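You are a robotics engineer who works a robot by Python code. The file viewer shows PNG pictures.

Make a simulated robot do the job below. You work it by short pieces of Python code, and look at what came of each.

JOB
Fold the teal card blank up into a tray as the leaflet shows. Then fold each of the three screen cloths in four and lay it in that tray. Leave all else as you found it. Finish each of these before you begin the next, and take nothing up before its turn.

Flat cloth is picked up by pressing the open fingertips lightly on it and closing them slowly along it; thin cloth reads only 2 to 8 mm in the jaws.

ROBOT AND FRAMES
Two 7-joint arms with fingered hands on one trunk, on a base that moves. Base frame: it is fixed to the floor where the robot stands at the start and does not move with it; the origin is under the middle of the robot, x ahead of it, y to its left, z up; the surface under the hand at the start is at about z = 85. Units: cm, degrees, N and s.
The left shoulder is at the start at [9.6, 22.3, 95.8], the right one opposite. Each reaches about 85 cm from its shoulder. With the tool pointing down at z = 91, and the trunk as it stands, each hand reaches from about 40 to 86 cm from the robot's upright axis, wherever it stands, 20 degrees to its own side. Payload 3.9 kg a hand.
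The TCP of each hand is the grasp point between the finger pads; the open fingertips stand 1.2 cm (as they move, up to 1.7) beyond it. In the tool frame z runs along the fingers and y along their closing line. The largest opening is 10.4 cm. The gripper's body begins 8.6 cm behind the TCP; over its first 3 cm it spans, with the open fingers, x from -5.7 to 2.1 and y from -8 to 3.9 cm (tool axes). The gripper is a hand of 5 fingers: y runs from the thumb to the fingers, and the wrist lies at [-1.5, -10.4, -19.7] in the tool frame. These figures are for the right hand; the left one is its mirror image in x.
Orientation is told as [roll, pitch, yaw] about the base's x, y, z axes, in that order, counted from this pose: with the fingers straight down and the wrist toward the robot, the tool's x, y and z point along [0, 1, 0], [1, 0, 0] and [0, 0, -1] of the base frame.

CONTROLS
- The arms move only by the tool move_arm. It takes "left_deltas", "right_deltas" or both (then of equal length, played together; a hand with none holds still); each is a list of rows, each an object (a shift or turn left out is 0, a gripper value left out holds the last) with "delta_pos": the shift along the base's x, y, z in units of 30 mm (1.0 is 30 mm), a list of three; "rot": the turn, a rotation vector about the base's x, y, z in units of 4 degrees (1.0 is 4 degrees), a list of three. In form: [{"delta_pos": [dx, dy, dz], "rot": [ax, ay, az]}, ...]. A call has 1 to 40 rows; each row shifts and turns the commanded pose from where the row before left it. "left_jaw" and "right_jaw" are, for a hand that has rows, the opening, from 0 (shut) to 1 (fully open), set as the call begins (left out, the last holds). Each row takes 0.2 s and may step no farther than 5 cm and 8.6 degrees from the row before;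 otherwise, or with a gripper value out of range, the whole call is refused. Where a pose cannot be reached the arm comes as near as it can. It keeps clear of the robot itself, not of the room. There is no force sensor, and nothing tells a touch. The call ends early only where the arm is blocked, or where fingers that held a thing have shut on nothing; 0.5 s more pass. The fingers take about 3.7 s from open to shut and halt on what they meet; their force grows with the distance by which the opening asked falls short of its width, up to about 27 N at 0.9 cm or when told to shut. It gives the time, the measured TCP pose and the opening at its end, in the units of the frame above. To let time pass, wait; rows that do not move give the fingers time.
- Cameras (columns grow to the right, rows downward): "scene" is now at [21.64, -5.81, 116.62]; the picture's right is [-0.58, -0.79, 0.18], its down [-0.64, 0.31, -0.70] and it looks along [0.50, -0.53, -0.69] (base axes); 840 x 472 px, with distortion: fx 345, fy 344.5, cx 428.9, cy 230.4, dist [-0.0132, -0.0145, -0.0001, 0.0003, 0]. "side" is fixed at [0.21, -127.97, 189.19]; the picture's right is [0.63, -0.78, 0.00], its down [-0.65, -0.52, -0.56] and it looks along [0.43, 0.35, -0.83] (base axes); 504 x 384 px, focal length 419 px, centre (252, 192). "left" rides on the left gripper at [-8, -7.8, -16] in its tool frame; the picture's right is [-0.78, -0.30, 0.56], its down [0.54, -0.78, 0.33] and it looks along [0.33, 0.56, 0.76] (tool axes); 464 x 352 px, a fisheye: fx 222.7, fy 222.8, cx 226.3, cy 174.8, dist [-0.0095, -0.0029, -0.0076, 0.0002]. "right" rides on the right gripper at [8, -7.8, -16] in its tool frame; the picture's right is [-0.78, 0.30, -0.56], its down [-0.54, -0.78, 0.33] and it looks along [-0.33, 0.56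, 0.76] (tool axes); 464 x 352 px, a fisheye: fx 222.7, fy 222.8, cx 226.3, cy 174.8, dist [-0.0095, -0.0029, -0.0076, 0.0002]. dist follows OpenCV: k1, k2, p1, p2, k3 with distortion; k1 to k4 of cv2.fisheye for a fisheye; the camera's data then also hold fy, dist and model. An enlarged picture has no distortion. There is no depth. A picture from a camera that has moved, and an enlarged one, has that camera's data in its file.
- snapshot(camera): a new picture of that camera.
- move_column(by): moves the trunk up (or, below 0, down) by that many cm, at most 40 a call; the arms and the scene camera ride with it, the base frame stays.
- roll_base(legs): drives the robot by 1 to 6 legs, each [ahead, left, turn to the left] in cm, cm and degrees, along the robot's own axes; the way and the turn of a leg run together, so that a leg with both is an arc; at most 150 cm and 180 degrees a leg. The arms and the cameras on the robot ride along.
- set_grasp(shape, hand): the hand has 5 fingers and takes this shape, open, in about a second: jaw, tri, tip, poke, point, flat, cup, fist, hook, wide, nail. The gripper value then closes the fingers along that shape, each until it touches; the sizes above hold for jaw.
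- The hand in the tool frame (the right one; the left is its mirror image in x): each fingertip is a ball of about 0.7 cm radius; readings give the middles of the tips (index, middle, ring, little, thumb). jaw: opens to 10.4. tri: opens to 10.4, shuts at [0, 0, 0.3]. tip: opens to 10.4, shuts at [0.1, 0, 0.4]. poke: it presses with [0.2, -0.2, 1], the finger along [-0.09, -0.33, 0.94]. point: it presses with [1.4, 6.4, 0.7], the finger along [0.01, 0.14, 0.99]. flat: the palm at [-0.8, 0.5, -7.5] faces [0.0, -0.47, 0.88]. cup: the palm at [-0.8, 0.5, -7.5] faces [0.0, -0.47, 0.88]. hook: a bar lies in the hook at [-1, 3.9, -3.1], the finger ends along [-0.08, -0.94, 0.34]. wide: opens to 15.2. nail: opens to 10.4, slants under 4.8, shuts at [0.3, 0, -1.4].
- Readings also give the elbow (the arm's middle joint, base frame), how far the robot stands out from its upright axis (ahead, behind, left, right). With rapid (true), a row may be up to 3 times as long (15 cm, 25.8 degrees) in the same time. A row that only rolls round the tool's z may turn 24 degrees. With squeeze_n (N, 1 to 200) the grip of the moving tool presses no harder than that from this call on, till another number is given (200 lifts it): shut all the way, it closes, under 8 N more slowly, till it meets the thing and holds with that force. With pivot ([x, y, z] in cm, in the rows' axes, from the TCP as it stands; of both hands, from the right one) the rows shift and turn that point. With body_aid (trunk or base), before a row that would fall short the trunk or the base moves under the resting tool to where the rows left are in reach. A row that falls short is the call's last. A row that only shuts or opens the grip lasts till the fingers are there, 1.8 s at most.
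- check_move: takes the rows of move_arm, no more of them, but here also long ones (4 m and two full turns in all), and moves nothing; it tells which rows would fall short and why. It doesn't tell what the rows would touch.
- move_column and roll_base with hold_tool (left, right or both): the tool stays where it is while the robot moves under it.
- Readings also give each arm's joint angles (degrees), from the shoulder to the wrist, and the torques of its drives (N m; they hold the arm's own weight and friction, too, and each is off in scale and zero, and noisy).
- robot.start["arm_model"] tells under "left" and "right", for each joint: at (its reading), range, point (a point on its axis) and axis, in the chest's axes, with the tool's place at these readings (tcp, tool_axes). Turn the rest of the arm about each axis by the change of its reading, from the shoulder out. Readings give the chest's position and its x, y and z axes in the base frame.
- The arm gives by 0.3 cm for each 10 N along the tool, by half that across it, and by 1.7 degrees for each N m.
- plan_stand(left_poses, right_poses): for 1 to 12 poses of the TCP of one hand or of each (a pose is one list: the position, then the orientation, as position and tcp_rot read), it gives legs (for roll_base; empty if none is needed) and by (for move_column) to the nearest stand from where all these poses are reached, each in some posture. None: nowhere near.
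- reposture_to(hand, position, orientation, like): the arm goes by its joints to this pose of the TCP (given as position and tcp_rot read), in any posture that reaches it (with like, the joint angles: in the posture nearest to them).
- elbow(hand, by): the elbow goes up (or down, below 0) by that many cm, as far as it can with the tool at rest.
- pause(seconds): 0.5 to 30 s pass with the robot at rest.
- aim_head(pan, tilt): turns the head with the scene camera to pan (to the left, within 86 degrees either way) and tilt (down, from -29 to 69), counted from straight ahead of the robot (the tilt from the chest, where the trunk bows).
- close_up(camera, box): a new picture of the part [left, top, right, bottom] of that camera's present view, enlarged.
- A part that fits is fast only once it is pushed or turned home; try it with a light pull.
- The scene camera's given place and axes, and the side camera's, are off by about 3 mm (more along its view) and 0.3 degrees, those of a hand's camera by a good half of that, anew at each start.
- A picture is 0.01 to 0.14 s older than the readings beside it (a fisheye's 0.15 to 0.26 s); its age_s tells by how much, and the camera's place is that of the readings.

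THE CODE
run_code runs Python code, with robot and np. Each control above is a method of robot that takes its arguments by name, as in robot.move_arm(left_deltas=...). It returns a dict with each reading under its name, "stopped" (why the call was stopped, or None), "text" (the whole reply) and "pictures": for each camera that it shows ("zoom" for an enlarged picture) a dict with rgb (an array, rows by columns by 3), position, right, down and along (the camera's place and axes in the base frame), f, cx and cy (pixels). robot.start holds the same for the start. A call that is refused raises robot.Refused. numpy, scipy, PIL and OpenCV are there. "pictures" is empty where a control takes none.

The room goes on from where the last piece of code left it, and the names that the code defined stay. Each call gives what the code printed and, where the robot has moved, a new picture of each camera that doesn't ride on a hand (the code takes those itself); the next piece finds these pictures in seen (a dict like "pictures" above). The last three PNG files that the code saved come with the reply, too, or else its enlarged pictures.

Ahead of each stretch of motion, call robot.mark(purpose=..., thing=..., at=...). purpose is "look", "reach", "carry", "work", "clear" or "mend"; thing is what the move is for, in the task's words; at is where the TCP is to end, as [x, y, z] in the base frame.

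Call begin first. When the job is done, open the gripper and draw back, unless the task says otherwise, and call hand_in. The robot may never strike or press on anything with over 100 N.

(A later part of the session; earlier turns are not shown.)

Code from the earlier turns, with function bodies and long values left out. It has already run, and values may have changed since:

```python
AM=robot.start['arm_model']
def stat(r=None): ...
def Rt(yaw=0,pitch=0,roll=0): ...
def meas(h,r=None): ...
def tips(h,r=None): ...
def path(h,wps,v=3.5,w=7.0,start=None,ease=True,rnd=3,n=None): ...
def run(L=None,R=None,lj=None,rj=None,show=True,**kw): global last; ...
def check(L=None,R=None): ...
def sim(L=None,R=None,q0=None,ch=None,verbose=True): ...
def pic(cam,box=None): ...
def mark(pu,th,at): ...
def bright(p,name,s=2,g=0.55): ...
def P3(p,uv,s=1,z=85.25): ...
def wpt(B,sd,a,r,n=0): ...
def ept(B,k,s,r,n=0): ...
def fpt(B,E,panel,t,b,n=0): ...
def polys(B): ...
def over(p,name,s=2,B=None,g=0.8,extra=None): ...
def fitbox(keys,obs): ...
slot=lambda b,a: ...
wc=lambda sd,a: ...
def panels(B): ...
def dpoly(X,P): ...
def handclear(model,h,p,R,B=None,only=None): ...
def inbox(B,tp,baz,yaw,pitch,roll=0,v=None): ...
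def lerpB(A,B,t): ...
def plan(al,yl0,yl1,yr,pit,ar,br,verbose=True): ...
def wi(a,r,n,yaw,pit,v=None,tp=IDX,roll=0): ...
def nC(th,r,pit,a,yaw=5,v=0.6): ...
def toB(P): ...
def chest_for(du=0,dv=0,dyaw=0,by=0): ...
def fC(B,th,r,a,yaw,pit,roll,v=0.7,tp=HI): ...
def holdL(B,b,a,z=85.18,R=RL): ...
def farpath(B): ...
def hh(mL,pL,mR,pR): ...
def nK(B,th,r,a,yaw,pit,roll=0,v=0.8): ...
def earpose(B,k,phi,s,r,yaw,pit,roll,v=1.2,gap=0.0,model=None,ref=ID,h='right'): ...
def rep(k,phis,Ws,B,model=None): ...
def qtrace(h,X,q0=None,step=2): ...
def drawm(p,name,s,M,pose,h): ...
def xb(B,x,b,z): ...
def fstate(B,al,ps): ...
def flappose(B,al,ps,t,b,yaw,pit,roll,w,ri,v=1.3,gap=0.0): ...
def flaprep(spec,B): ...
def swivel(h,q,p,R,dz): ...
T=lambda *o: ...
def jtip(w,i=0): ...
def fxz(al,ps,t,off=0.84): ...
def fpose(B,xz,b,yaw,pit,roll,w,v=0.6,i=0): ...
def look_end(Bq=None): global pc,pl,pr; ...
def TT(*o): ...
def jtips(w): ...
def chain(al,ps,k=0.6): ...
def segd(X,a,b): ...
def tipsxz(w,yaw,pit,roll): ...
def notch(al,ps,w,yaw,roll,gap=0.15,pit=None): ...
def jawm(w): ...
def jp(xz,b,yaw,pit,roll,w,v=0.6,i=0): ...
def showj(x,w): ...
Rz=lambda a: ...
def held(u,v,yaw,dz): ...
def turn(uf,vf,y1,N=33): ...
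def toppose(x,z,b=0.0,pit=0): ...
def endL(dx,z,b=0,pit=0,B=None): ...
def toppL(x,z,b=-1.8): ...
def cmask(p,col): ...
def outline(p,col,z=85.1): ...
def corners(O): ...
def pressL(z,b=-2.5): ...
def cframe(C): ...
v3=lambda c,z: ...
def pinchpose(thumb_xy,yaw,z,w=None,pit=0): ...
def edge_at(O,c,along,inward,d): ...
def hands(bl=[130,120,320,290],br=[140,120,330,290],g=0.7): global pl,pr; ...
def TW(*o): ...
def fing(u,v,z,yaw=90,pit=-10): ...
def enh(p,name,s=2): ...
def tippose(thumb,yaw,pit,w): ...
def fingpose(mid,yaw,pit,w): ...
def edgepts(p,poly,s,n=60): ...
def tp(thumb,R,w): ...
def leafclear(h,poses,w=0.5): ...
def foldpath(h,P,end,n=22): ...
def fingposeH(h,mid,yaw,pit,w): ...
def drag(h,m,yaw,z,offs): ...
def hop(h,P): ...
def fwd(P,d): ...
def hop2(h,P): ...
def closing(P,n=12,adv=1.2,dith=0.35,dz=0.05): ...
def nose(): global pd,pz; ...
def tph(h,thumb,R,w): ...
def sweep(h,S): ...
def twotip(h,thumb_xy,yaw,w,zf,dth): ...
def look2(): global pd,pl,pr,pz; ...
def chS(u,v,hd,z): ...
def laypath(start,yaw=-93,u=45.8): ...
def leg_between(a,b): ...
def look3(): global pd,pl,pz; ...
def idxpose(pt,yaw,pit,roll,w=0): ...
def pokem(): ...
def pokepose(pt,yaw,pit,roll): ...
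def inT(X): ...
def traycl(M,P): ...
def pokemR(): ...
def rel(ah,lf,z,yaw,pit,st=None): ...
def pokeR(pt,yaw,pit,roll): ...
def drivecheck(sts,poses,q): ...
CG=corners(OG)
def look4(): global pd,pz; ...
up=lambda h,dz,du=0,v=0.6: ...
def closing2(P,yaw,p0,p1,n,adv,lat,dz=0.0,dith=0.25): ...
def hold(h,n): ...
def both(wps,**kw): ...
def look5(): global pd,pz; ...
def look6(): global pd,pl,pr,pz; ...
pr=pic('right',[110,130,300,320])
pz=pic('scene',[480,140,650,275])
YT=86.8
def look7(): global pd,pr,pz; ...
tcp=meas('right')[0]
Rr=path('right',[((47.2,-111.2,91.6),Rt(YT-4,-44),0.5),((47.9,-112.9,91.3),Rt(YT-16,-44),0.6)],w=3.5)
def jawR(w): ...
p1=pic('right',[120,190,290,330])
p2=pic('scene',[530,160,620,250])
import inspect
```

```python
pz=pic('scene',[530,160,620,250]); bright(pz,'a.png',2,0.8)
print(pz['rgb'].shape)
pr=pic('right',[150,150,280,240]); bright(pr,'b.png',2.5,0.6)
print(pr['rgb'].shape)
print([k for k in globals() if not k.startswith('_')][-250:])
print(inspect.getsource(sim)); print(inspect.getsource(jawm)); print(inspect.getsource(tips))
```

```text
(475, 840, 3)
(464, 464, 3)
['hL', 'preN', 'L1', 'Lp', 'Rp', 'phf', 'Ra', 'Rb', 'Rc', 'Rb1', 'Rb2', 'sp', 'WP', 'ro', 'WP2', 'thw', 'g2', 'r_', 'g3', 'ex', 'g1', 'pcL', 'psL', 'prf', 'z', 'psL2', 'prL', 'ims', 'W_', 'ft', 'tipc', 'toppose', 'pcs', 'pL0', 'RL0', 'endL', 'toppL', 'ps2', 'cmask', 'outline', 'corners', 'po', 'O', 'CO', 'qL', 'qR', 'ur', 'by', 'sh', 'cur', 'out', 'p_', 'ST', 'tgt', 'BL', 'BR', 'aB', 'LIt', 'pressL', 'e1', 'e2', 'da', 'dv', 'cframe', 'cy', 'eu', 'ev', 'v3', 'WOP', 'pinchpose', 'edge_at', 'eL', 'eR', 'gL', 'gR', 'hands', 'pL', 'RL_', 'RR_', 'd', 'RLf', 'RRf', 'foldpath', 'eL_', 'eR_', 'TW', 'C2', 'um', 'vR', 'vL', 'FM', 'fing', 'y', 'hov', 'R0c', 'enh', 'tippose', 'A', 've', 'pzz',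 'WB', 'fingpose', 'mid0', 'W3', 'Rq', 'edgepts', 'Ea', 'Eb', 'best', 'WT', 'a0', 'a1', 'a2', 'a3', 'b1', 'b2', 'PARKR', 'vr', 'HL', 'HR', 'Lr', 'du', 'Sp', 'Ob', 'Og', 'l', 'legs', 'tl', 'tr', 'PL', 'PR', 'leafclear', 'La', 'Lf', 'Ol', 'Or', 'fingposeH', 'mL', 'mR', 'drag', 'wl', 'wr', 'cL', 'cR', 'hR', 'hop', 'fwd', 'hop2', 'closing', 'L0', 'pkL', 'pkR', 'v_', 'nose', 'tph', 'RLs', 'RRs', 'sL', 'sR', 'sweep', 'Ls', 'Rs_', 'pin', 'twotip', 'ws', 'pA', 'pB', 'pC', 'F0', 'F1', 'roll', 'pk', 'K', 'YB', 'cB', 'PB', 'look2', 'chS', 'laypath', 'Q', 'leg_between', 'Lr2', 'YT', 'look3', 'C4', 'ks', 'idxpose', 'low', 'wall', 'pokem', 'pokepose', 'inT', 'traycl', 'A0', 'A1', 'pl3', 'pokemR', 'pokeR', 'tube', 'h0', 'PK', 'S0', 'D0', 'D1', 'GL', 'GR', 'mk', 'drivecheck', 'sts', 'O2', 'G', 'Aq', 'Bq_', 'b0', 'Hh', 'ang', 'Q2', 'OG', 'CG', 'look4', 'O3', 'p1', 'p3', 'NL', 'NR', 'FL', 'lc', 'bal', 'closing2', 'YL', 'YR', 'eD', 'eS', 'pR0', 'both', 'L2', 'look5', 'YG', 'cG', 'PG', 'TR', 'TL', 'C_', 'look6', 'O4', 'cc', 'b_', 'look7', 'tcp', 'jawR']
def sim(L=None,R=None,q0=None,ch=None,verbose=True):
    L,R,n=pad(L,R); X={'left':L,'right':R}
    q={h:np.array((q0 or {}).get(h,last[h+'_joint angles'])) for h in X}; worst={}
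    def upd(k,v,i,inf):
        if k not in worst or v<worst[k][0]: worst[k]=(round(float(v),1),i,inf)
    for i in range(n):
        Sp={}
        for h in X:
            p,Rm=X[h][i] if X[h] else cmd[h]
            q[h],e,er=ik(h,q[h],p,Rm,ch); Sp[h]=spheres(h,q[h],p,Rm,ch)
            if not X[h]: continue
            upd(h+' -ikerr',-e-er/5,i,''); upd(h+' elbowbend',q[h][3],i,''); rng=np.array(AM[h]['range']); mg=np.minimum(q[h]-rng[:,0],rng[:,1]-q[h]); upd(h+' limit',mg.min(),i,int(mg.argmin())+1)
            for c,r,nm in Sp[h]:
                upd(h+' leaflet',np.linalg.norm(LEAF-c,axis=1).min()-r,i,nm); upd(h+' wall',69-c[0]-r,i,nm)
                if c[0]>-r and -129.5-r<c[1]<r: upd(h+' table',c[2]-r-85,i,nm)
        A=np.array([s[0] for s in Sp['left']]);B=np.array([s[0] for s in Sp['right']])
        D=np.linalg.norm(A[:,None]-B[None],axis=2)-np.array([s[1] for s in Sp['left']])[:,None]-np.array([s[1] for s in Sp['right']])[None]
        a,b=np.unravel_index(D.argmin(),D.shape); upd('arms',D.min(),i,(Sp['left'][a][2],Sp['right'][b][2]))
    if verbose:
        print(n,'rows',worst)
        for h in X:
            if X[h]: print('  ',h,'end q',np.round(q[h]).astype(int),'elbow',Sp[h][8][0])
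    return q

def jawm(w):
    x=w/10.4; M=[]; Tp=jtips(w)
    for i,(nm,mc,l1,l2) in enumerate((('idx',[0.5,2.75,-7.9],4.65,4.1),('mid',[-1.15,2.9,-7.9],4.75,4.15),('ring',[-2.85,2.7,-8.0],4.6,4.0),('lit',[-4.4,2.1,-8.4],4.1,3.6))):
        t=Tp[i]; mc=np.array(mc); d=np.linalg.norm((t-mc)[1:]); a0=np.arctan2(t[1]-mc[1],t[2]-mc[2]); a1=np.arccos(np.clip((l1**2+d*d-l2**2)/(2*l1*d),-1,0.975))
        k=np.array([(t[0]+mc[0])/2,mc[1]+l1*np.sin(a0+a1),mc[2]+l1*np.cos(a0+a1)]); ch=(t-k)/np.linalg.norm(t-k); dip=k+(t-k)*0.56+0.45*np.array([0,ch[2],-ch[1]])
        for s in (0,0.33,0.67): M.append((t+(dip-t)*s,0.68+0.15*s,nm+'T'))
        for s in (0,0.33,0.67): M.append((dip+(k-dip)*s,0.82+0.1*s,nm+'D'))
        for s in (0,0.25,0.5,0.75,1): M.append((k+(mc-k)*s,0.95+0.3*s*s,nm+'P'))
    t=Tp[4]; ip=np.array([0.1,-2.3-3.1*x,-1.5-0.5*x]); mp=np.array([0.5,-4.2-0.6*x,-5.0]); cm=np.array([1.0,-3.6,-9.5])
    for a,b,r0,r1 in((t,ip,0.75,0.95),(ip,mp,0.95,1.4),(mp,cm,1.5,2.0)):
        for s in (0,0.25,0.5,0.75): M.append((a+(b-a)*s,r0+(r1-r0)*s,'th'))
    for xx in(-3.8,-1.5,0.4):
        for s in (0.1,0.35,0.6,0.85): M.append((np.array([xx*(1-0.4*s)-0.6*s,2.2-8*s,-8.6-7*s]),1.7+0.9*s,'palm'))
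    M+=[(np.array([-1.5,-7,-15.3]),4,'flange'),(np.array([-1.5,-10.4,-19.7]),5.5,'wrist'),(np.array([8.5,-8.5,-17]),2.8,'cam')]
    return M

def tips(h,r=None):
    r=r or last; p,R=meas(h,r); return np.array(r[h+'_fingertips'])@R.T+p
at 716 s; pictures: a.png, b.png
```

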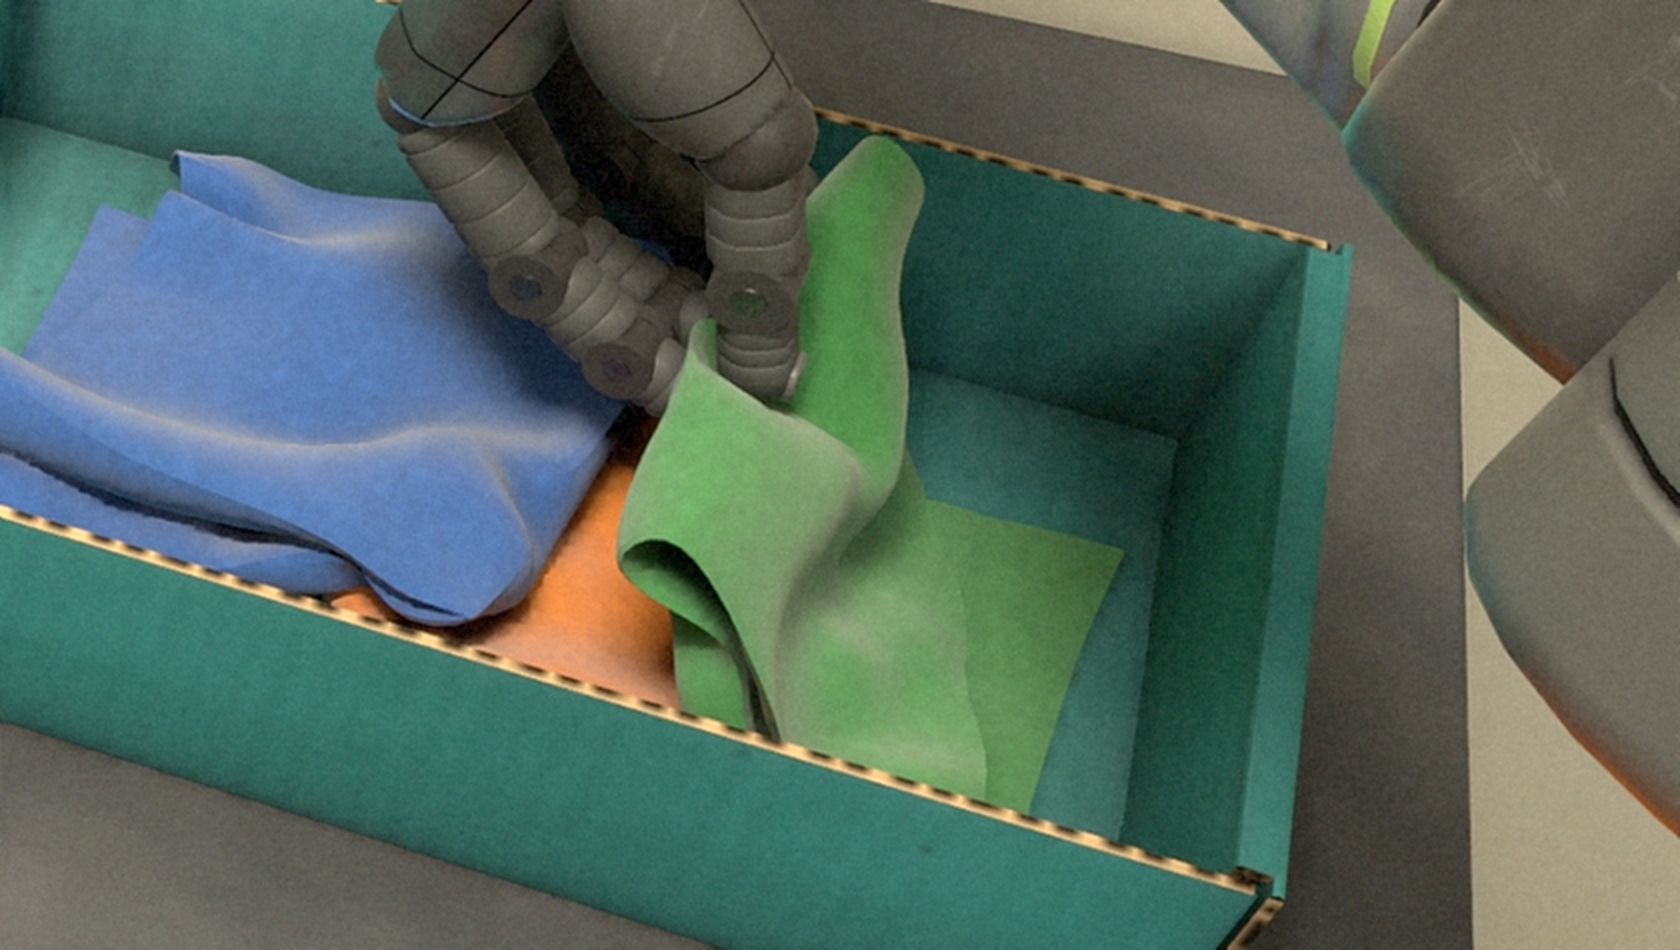

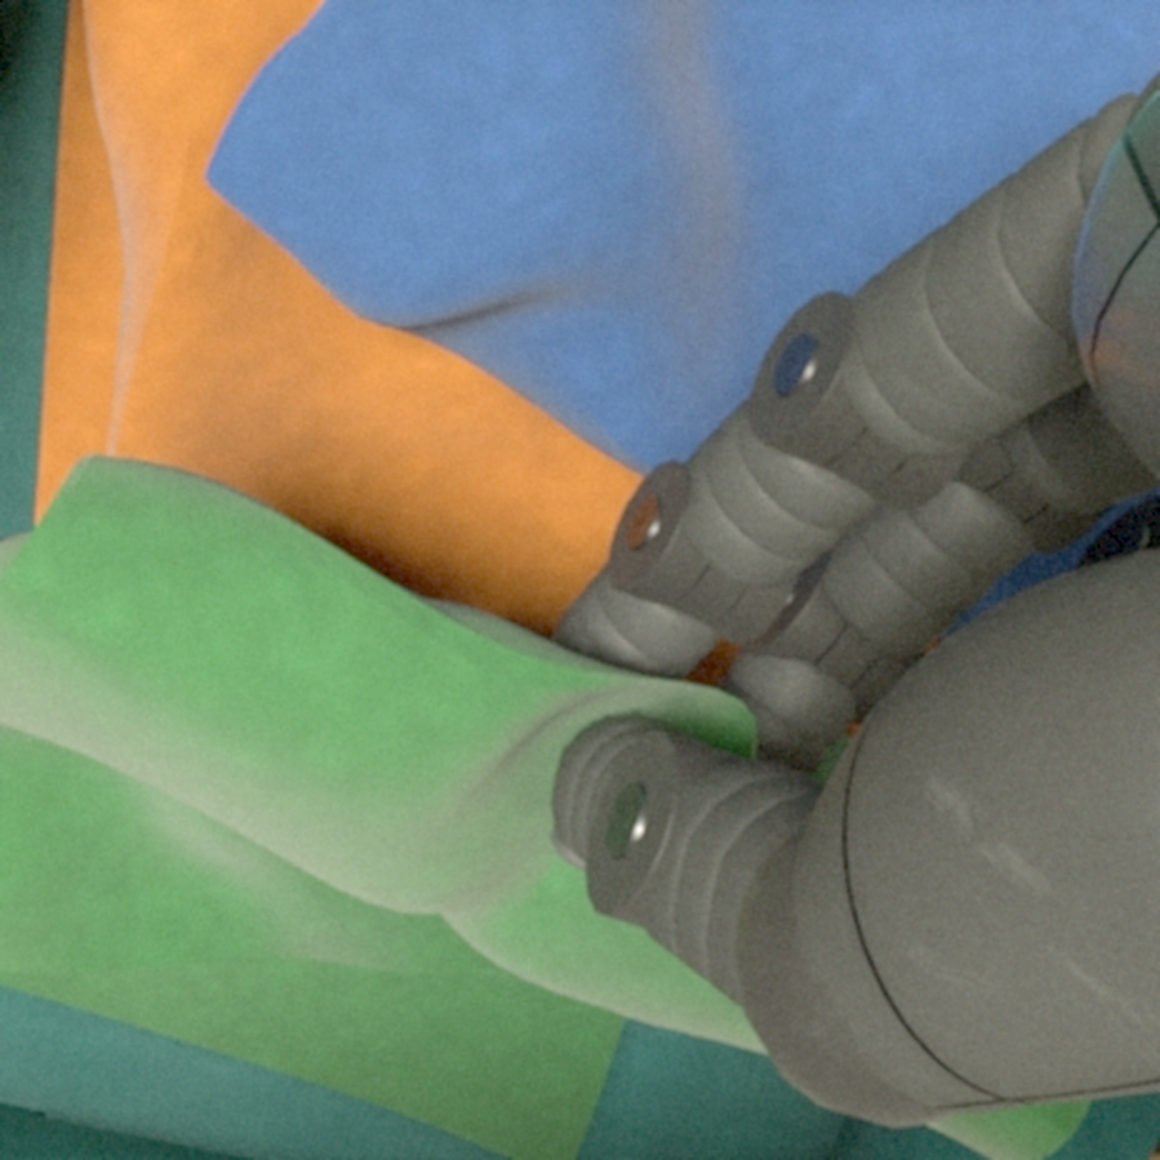

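```python
print(CG, [np.round(np.linalg.norm(np.array(CG[i])-np.array(CG[(i+1)%4])),1) for i in range(4)] if len(CG)==4 else '')
Rr=path('right',[((47.7,-114.5,94.5),Rt(78,-44)),((47.3,-117.3,97.5),Rt(86.8,-44))],v=1.2,w=4)
sim(R=Rr); print(len(Rr)); print(AM['right']['range'])
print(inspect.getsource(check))
```

```text
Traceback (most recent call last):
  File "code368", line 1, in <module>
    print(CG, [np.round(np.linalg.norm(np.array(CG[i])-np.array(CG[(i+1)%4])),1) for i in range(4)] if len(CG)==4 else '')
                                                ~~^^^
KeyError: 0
at 716 s; pictures: none, as the robot has not moved
```

```python
print(CG)
Rr=path('right',[((47.7,-114.5,94.5),Rt(78,-44)),((47.3,-117.3,97.5),Rt(86.8,-44))],v=1.2,w=4)
sim(R=Rr); print(len(Rr)); print(AM['right']['range'])
```

```text
{'NL': array([10. , -2.5]), 'NR': array([  9.3, -27.3]), 'FL': array([35.8, -3.5]), 'FR': array([ 34.3, -28.2])}
9 rows {'right -ikerr': (-0.0, 8, ''), 'right elbowbend': (33.6, 0, ''), 'right limit': (17.4, 8, 6), 'right leaflet': (25.7, 0, 'cam'), 'right wall': (12.2, 0, 'wrist'), 'right table': (10.6, 0, 'palm'), 'arms': (33.6, 0, ('upper', 'upper'))}
   right end q [ 74  31 -68  55  66 -98 -47] elbow [  24.79 -129.23  118.13]
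9
[[-66.0, 170.0], [-23.0, 147.0], [-147.0, 147.0], [2.0, 144.0], [-164.0, 164.0], [-115.0, 115.0], [-172.0, 172.0]]
at 716 s; pictures: none, as the robot has not moved
```

```python
mark('mend','green screen cloth: lift to free the short corner',(47.3,-117.3,97.5))
run(R=Rr)
look7()
```

```text
t 718.3 chest [ -17.48 -104.19  125.44]
  left [ 22.81 -67.79 120.35] err [ 0.01 -0.01  0.01] [0. 0. 0.] w 2.69 elb [-16.24 -49.41 126.5 ] q [ 91  66 -68 120  75 -64  32] tq [14.65  0.12  8.88  0.27]
  right [  47.27 -117.32   97.53] err [-0.03 -0.02  0.03] [-0.01 -0.14 -0.1 ] w 0.0 elb [  24.81 -129.75  118.4 ] q [ 75  31 -70  56  67 -97 -46] tq [18.94  1.07  4.68  1.4 ]
at 718 s; pictures: scene, side, a.png, b.png
```

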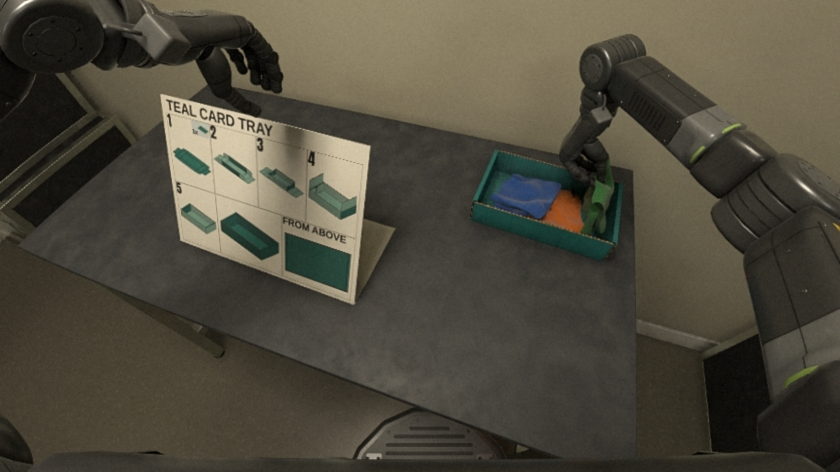

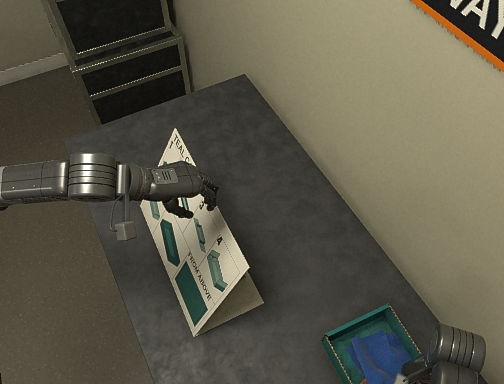

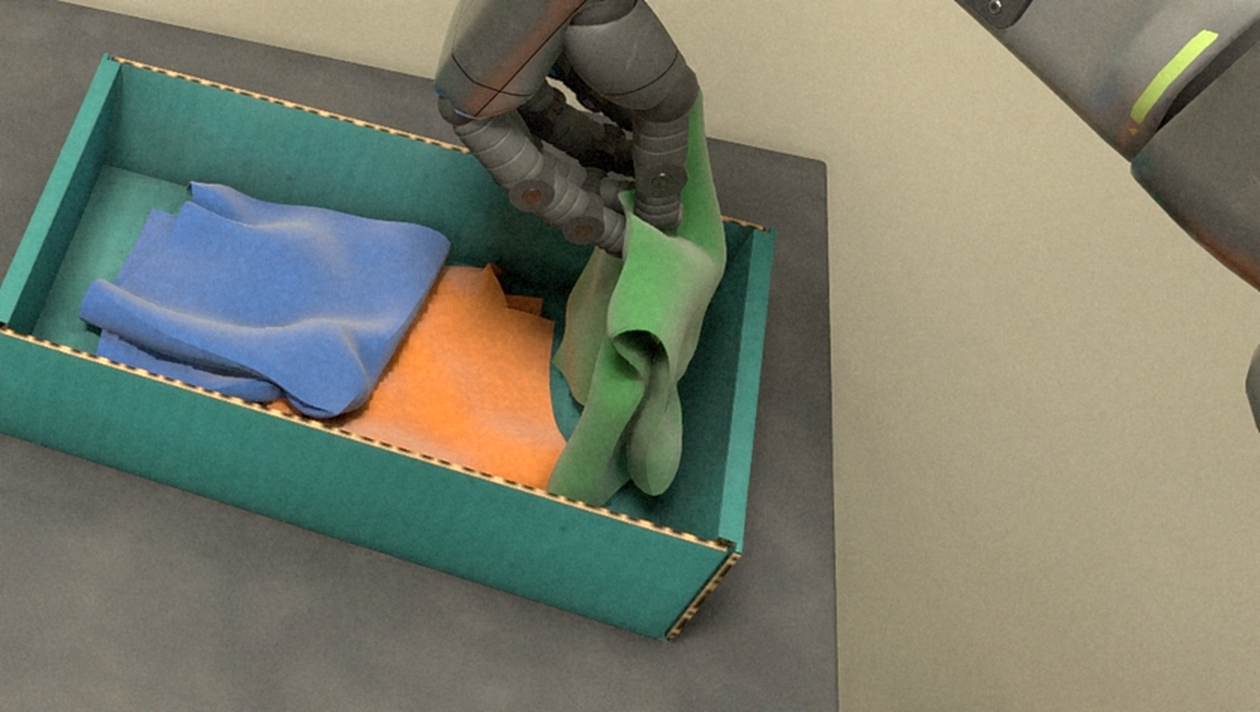

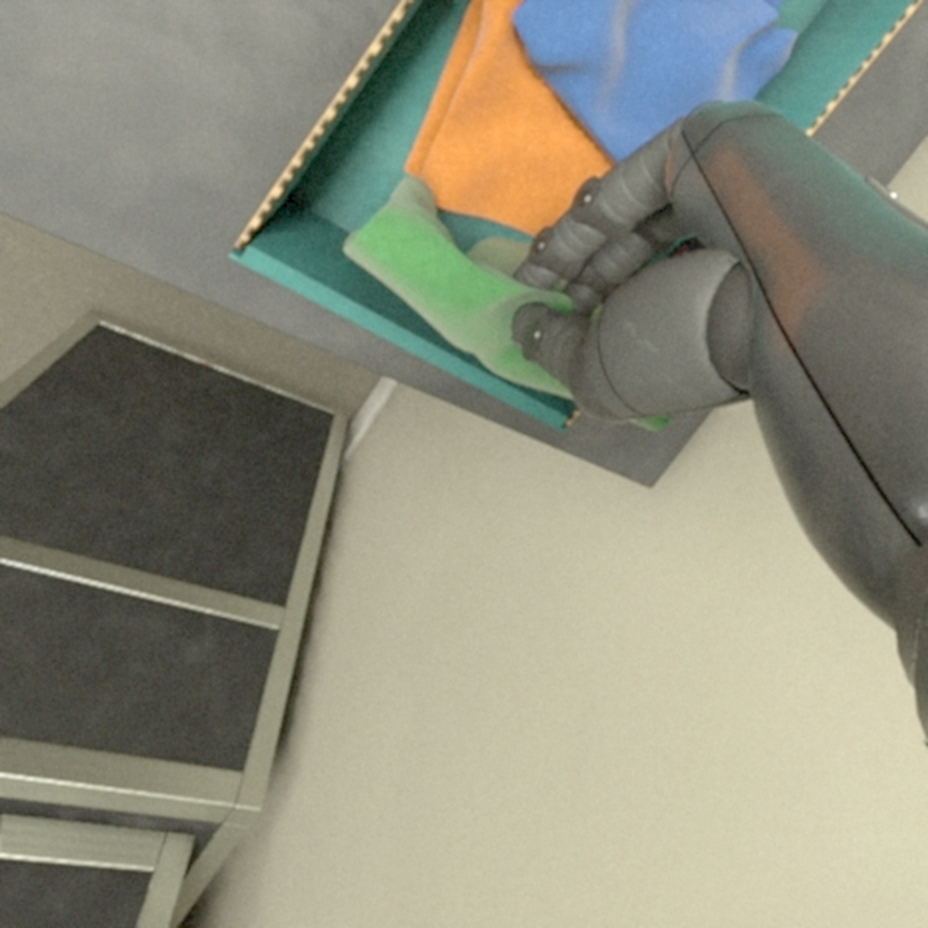

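```python
pz=pic('scene',[545,145,645,245]); 
print(pz['rgb'].shape)
bright(pz,'a.png',2,0.7)
pz2=pic('scene',[540,150,680,240]); bright(pz2,'b.png',2,0.6)
pr=pic('right',[170,150,290,250]); bright(pr,'c.png',2,0.6)
print(tips('right'))
```

```text
(475, 840, 3)
[[  46.58 -116.99   96.66]
 [  48.36 -117.32   97.  ]
 [  49.97 -117.6    97.42]
 [  51.48 -116.65   98.3 ]
 [  47.17 -117.85   97.78]]
at 718 s; pictures: a.png, b.png, c.png
```

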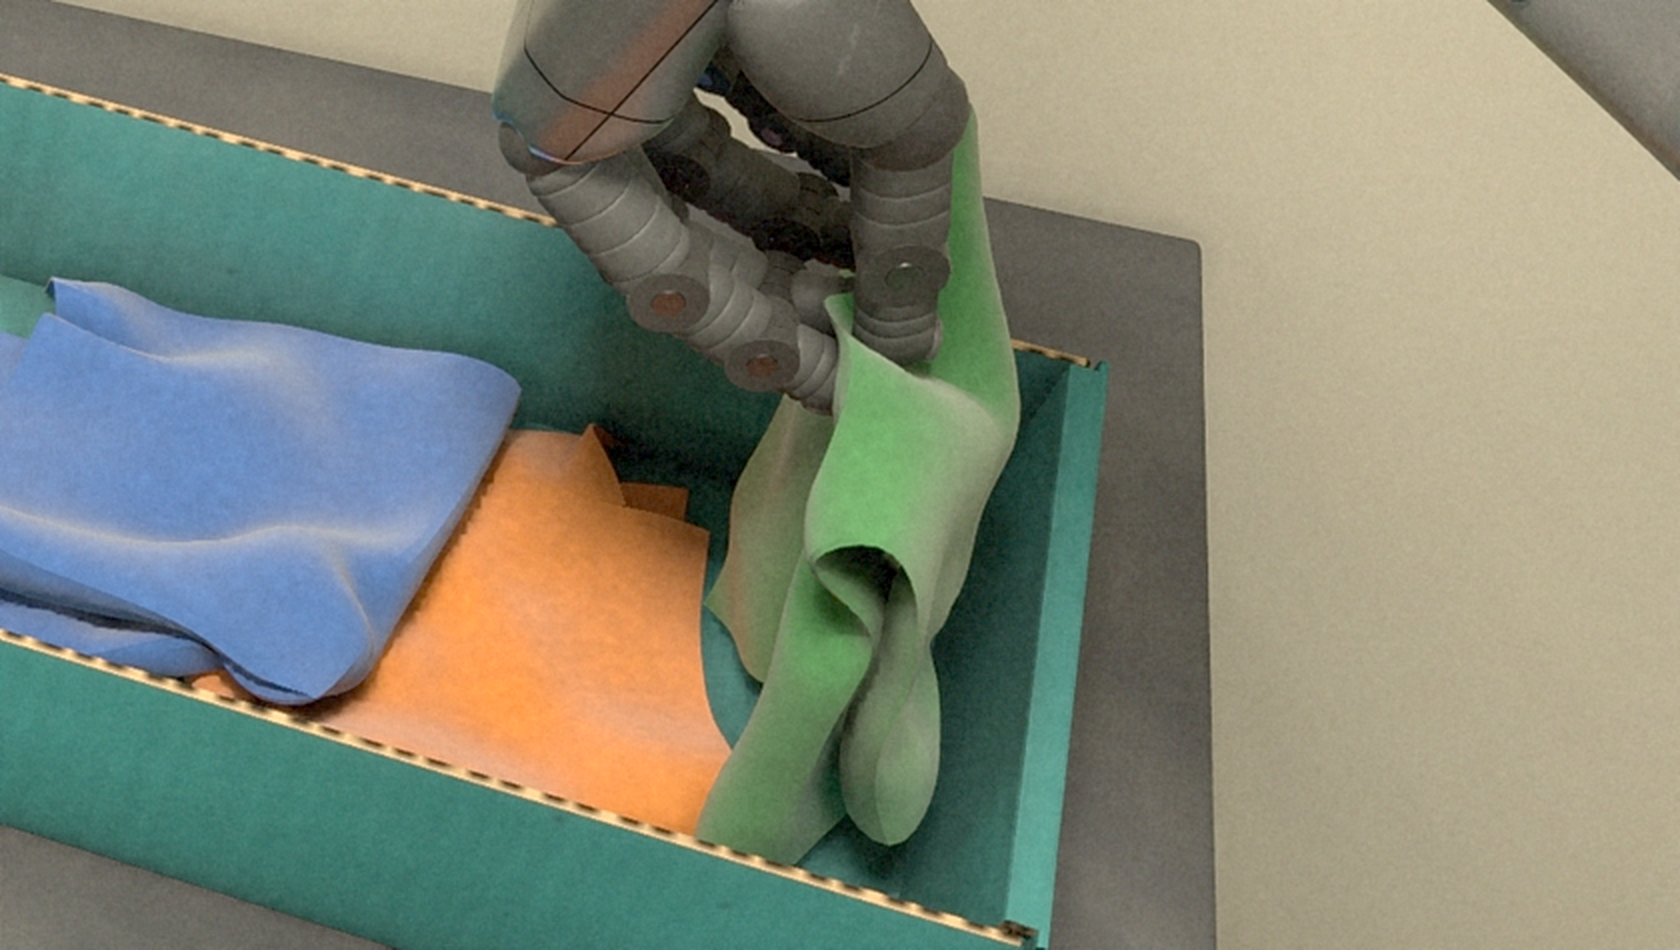

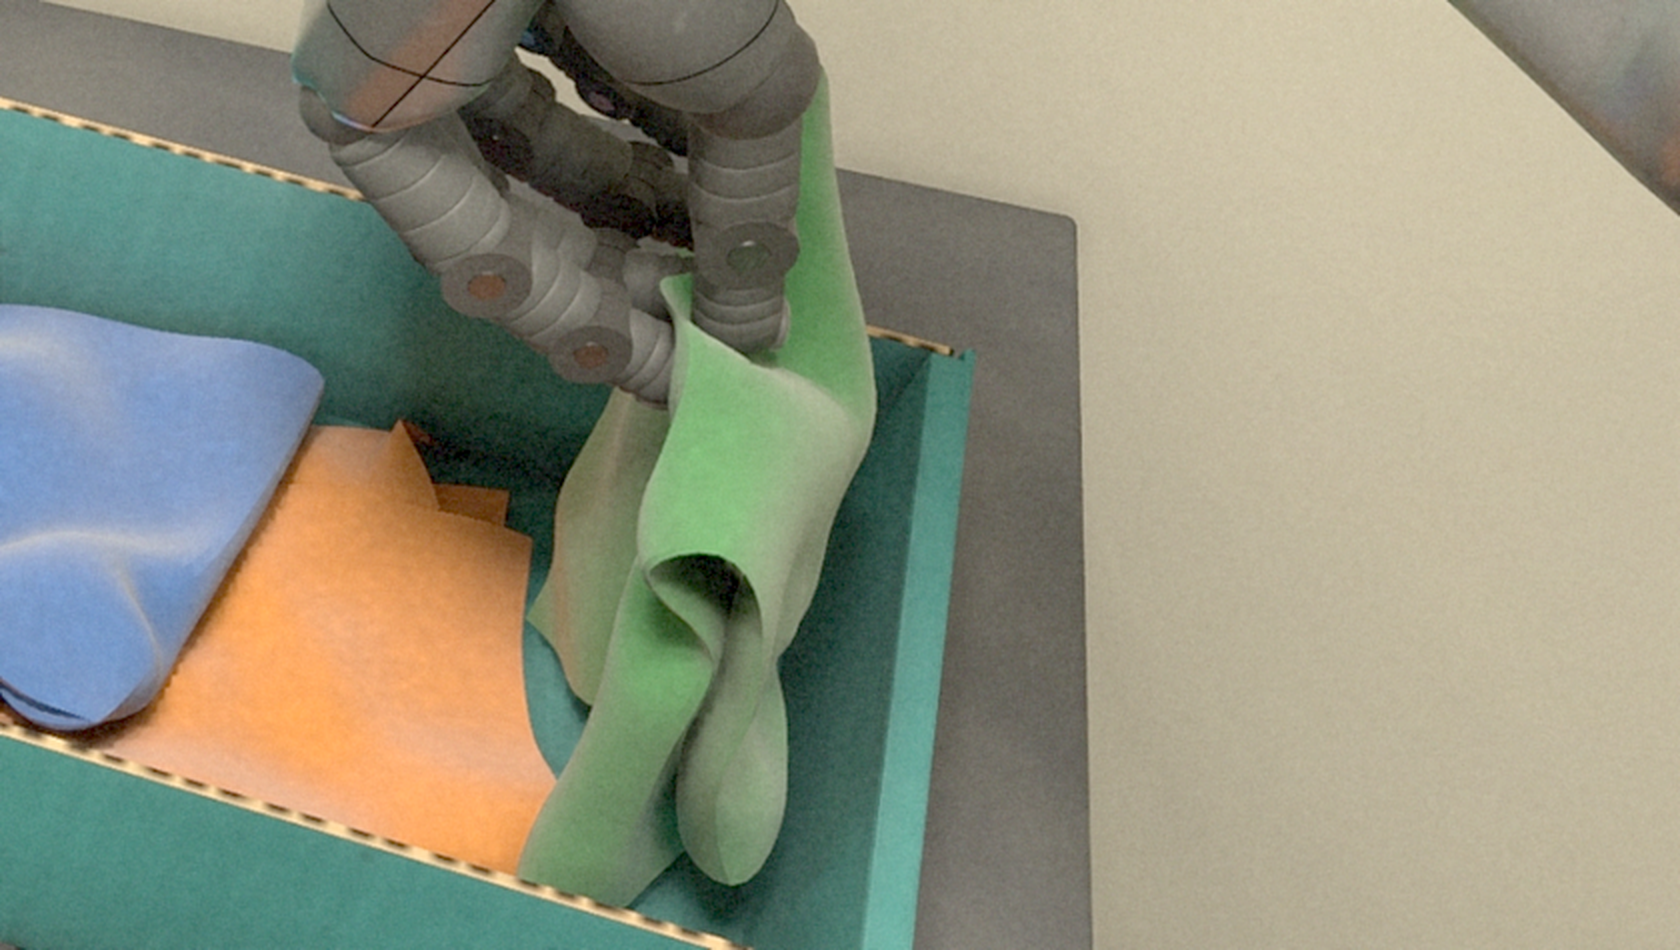

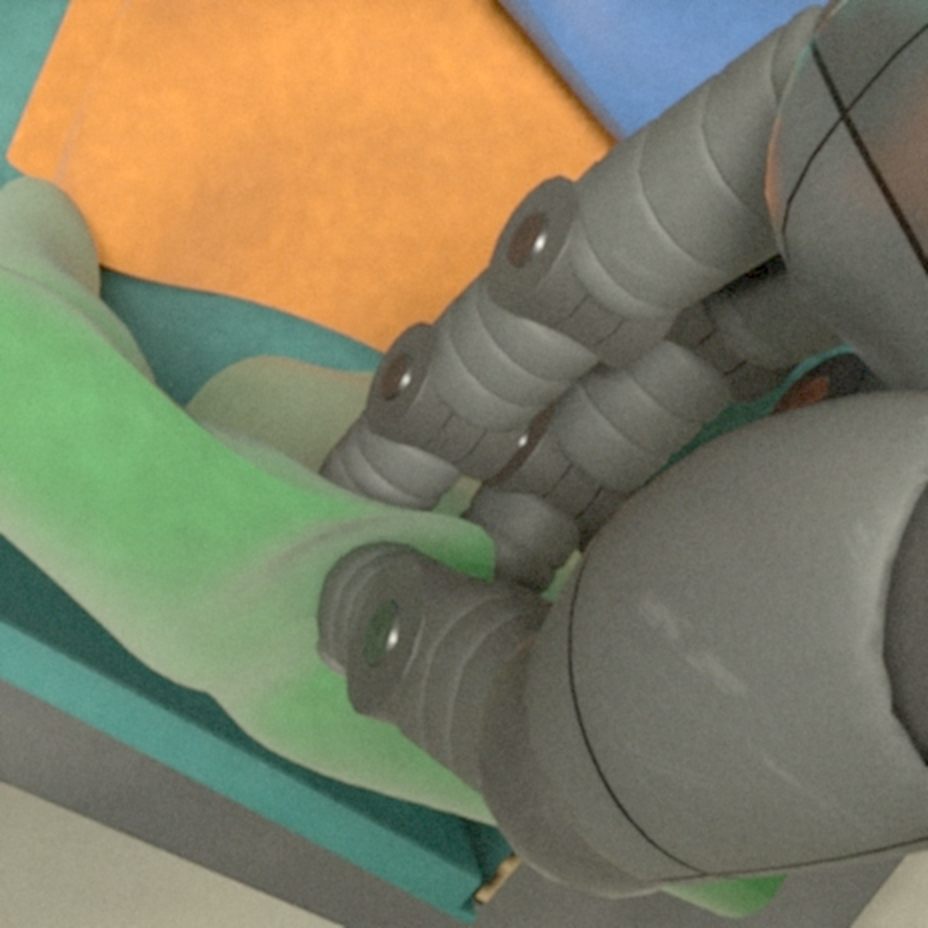

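```python
W1=((47.2,-117.2,97.6),Rt(86.8,-6,8)); W2=((47.2,-115.8,93.5),Rt(86.8,-4,8)); W3=((47.2,-111.5,89.9),Rt(86.8,-8,8))
Rr=path('right',[W1,W2,W3],v=1.2,w=5)
sim(R=Rr)
for W in (W1,W2,W3): print(traycl(jawm(0),(np.array(W[0]),W[1])))
print(traycl(jawm(3),(np.array(W3[0]),W3[1])))
Rr=path('right',[W1],v=1.2,w=5); check(R=Rr)
```

```text
19 rows {'right -ikerr': (-0.0, 18, ''), 'right elbowbend': (44.7, 18, ''), 'right limit': (18.6, 0, 6), 'right leaflet': (31.1, 0, 'cam'), 'right wall': (12.5, 15, 'wrist'), 'right table': (11.0, 18, 'palm'), 'arms': (33.6, 0, ('upper', 'upper'))}
   right end q [ 62  32 -54  45  89 -80 -62] elbow [  22.95 -130.55  113.18]
{'left': (18.8, 'midP'), 'far': (7.0, 'ringT'), 'near': (9.9, 'idxT'), 'right': (7.0, 'th'), 'low': [(11.1, 'midT'), (11.2, 'ringT')]}
{'left': (16.1, 'midP'), 'far': (4.0, 'litT'), 'near': (8.3, 'idxT'), 'right': (5.3, 'th'), 'low': [(7.0, 'midT'), (7.1, 'ringT')]}
{'left': (10.9, 'midP'), 'far': (2.8, 'litD'), 'near': (7.8, 'idxT'), 'right': (7.5, 'th'), 'low': [(3.3, 'midT'), (3.5, 'ringT')]}
{'left': (9.7, 'midP'), 'far': (2.8, 'litD'), 'near': (7.8, 'idxT'), 'right': (7.3, 'th'), 'low': [(3.1, 'midT'), (3.3, 'ringT')]}
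every row is in reach
right fingertips at the last pose, as now bent (base frame): [[29.5, -147.5, 97.2], [30.9, -148.7, 97.0], [32.2, -149.8, 97.1], [33.8, -150.2, 98.2], [29.4, -149.0, 97.5]]
at 718 s; pictures: scene, side
```

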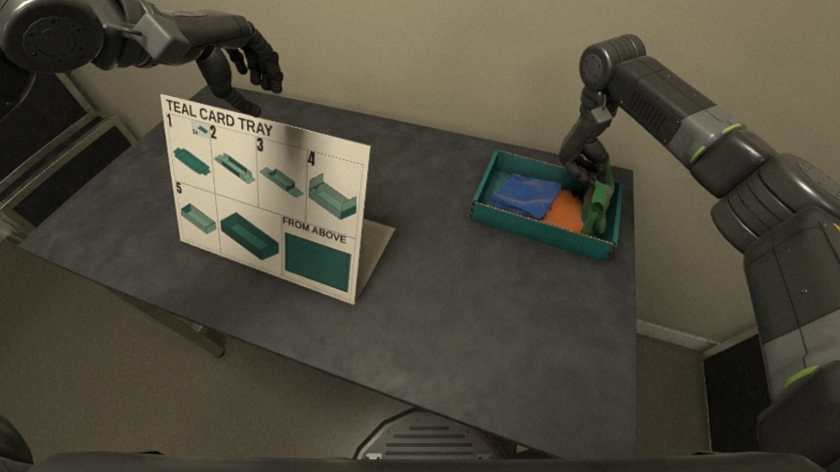

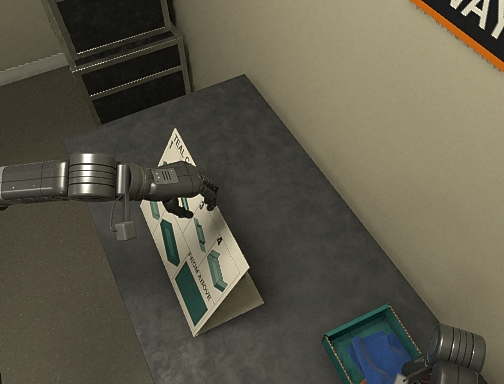

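```python
W1=((47.2,-116.9,97.2),Rt(86.8,-6,8))
mark('carry','green screen cloth into the tray',(47.2,-111.5,89.9))
run(R=path('right',[W1],v=1.2,w=5))
def look8():
    global pz,pr
    pz=pic('scene',[545,155,645,250]); bright(pz,'a.png',1.7,0.7)
    pr=pic('right',[110,130,330,350]); bright(pr,'b.png',2,0.6)
look8()
```

```text
t 721.5 chest [ -17.48 -104.26  125.44]
  left [ 22.82 -67.84 120.36] err [ 0.02 -0.06  0.02] [ 0.1  -0.01  0.03] w 2.69 elb [-16.24 -49.41 126.5 ] q [ 91  66 -68 119  75 -64  32] tq [14.03  0.02  9.02  0.18]
  right [  47.19 -116.84   97.25] err [-0.01  0.06  0.05] [-0.01 -0.1  -0.13] w 0.0 elb [  22.34 -135.69  115.4 ] q [ 64  41 -49  54  92 -88 -60] tq [17.32  3.19  4.67  3.12]
at 722 s; pictures: scene, side, a.png, b.png
```

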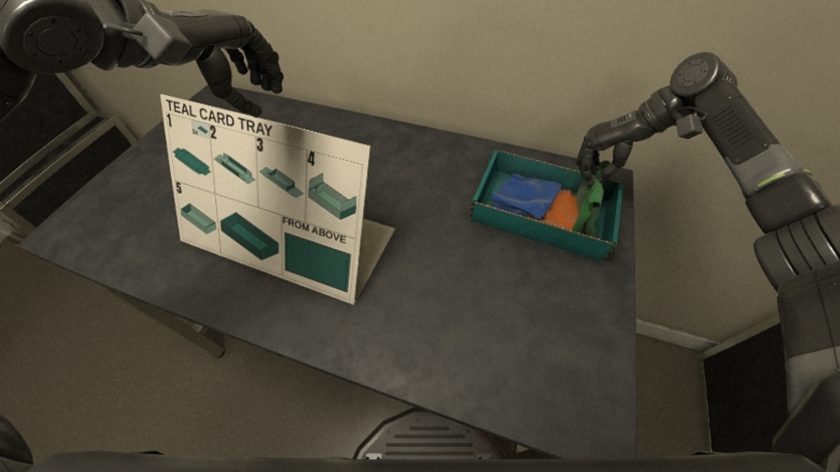

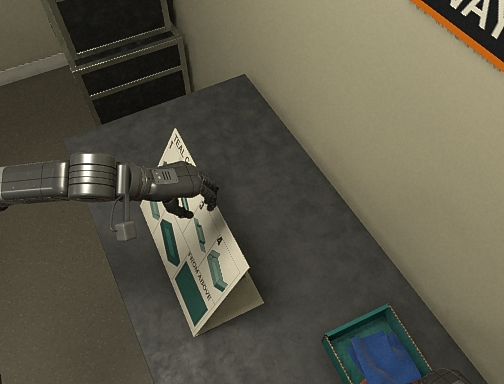

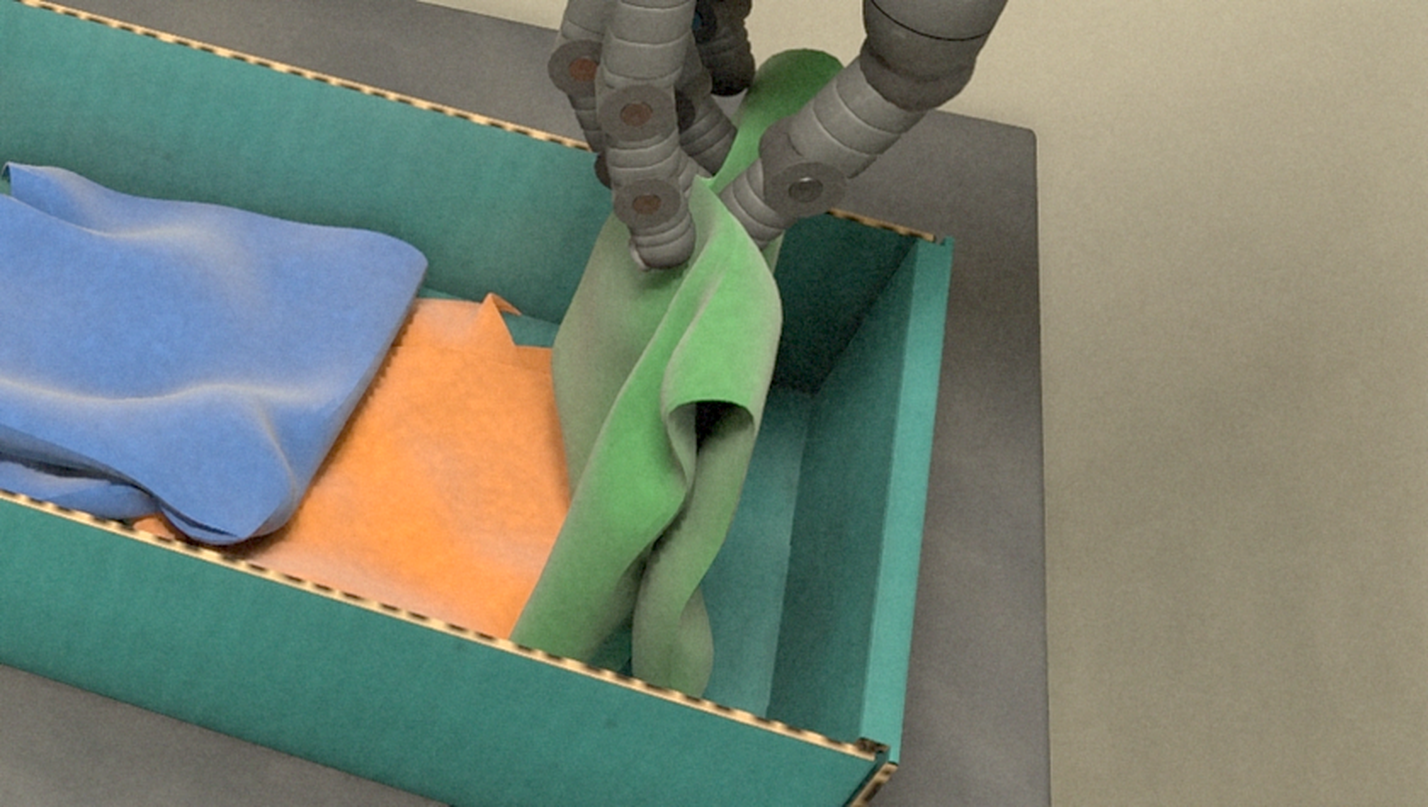

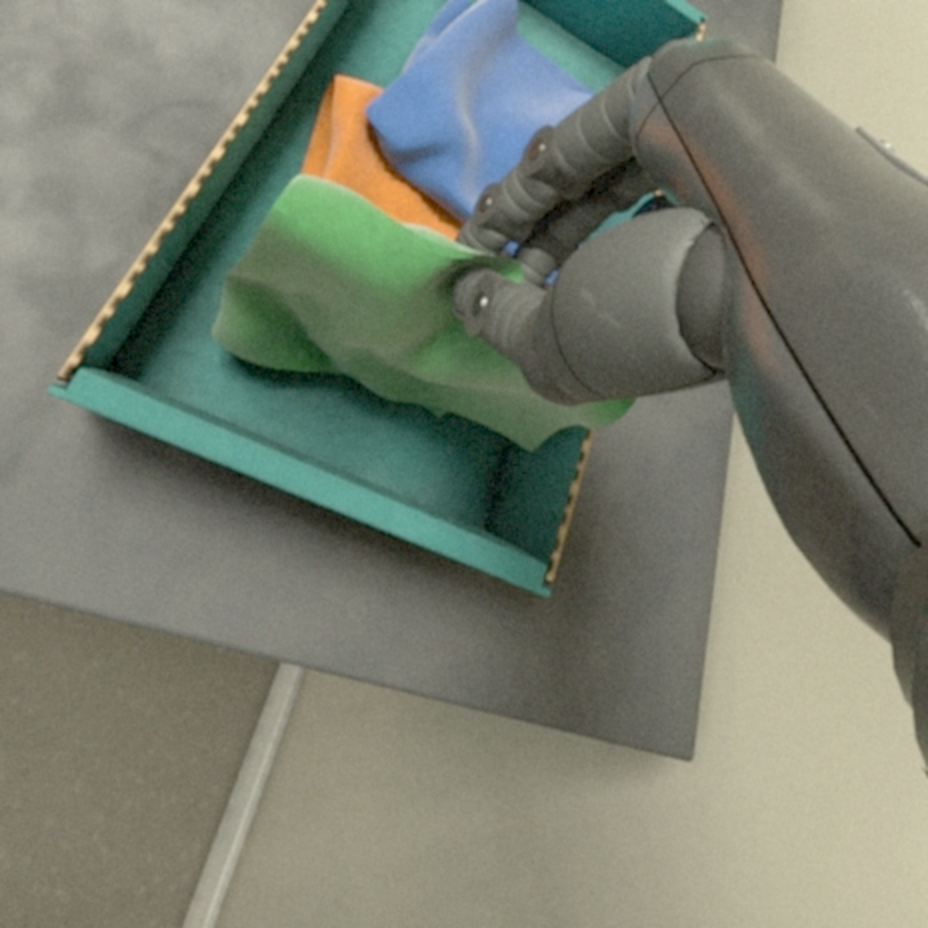

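```python
print(TW((pz,(820,55),1.7),(pr,(630,408),2)))
for z in (86,88,90,92,94): print(z,np.round(P3(pr,(532,450),2,z),1),np.round(P3(pr,(440,415),2,z),1),np.round(P3(pr,(218,335),2,z),1))
print(TW((pz,(715,402),1.7),(pr,(300,178),2)))
pr2=pic('right',[190,200,280,260]); bright(pr2,'c.png',2,0.6)
pz2=pic('scene',[570,150,630,215]); bright(pz2,'d.png',2,0.5)
```

```text
(array([  52.37, -118.8 ,   98.09]), array([0.14, 0.14]))
86 [  55.6 -119.9   86. ] [  50.8 -119.9   86. ] [  40.7 -120.    86. ]
88 [  54.6 -120.1   88. ] [  50.1 -120.1   88. ] [  40.7 -120.2   88. ]
90 [  53.6 -120.2   90. ] [  49.4 -120.2   90. ] [  40.7 -120.4   90. ]
92 [  52.6 -120.4   92. ] [  48.7 -120.4   92. ] [  40.8 -120.5   92. ]
94 [  51.6 -120.6   94. ] [  48.1 -120.6   94. ] [  40.8 -120.7   94. ]
(array([  40.74, -116.81,   97.9 ]), array([0.22, 0.22]))
at 722 s; pictures: c.png, d.png
```

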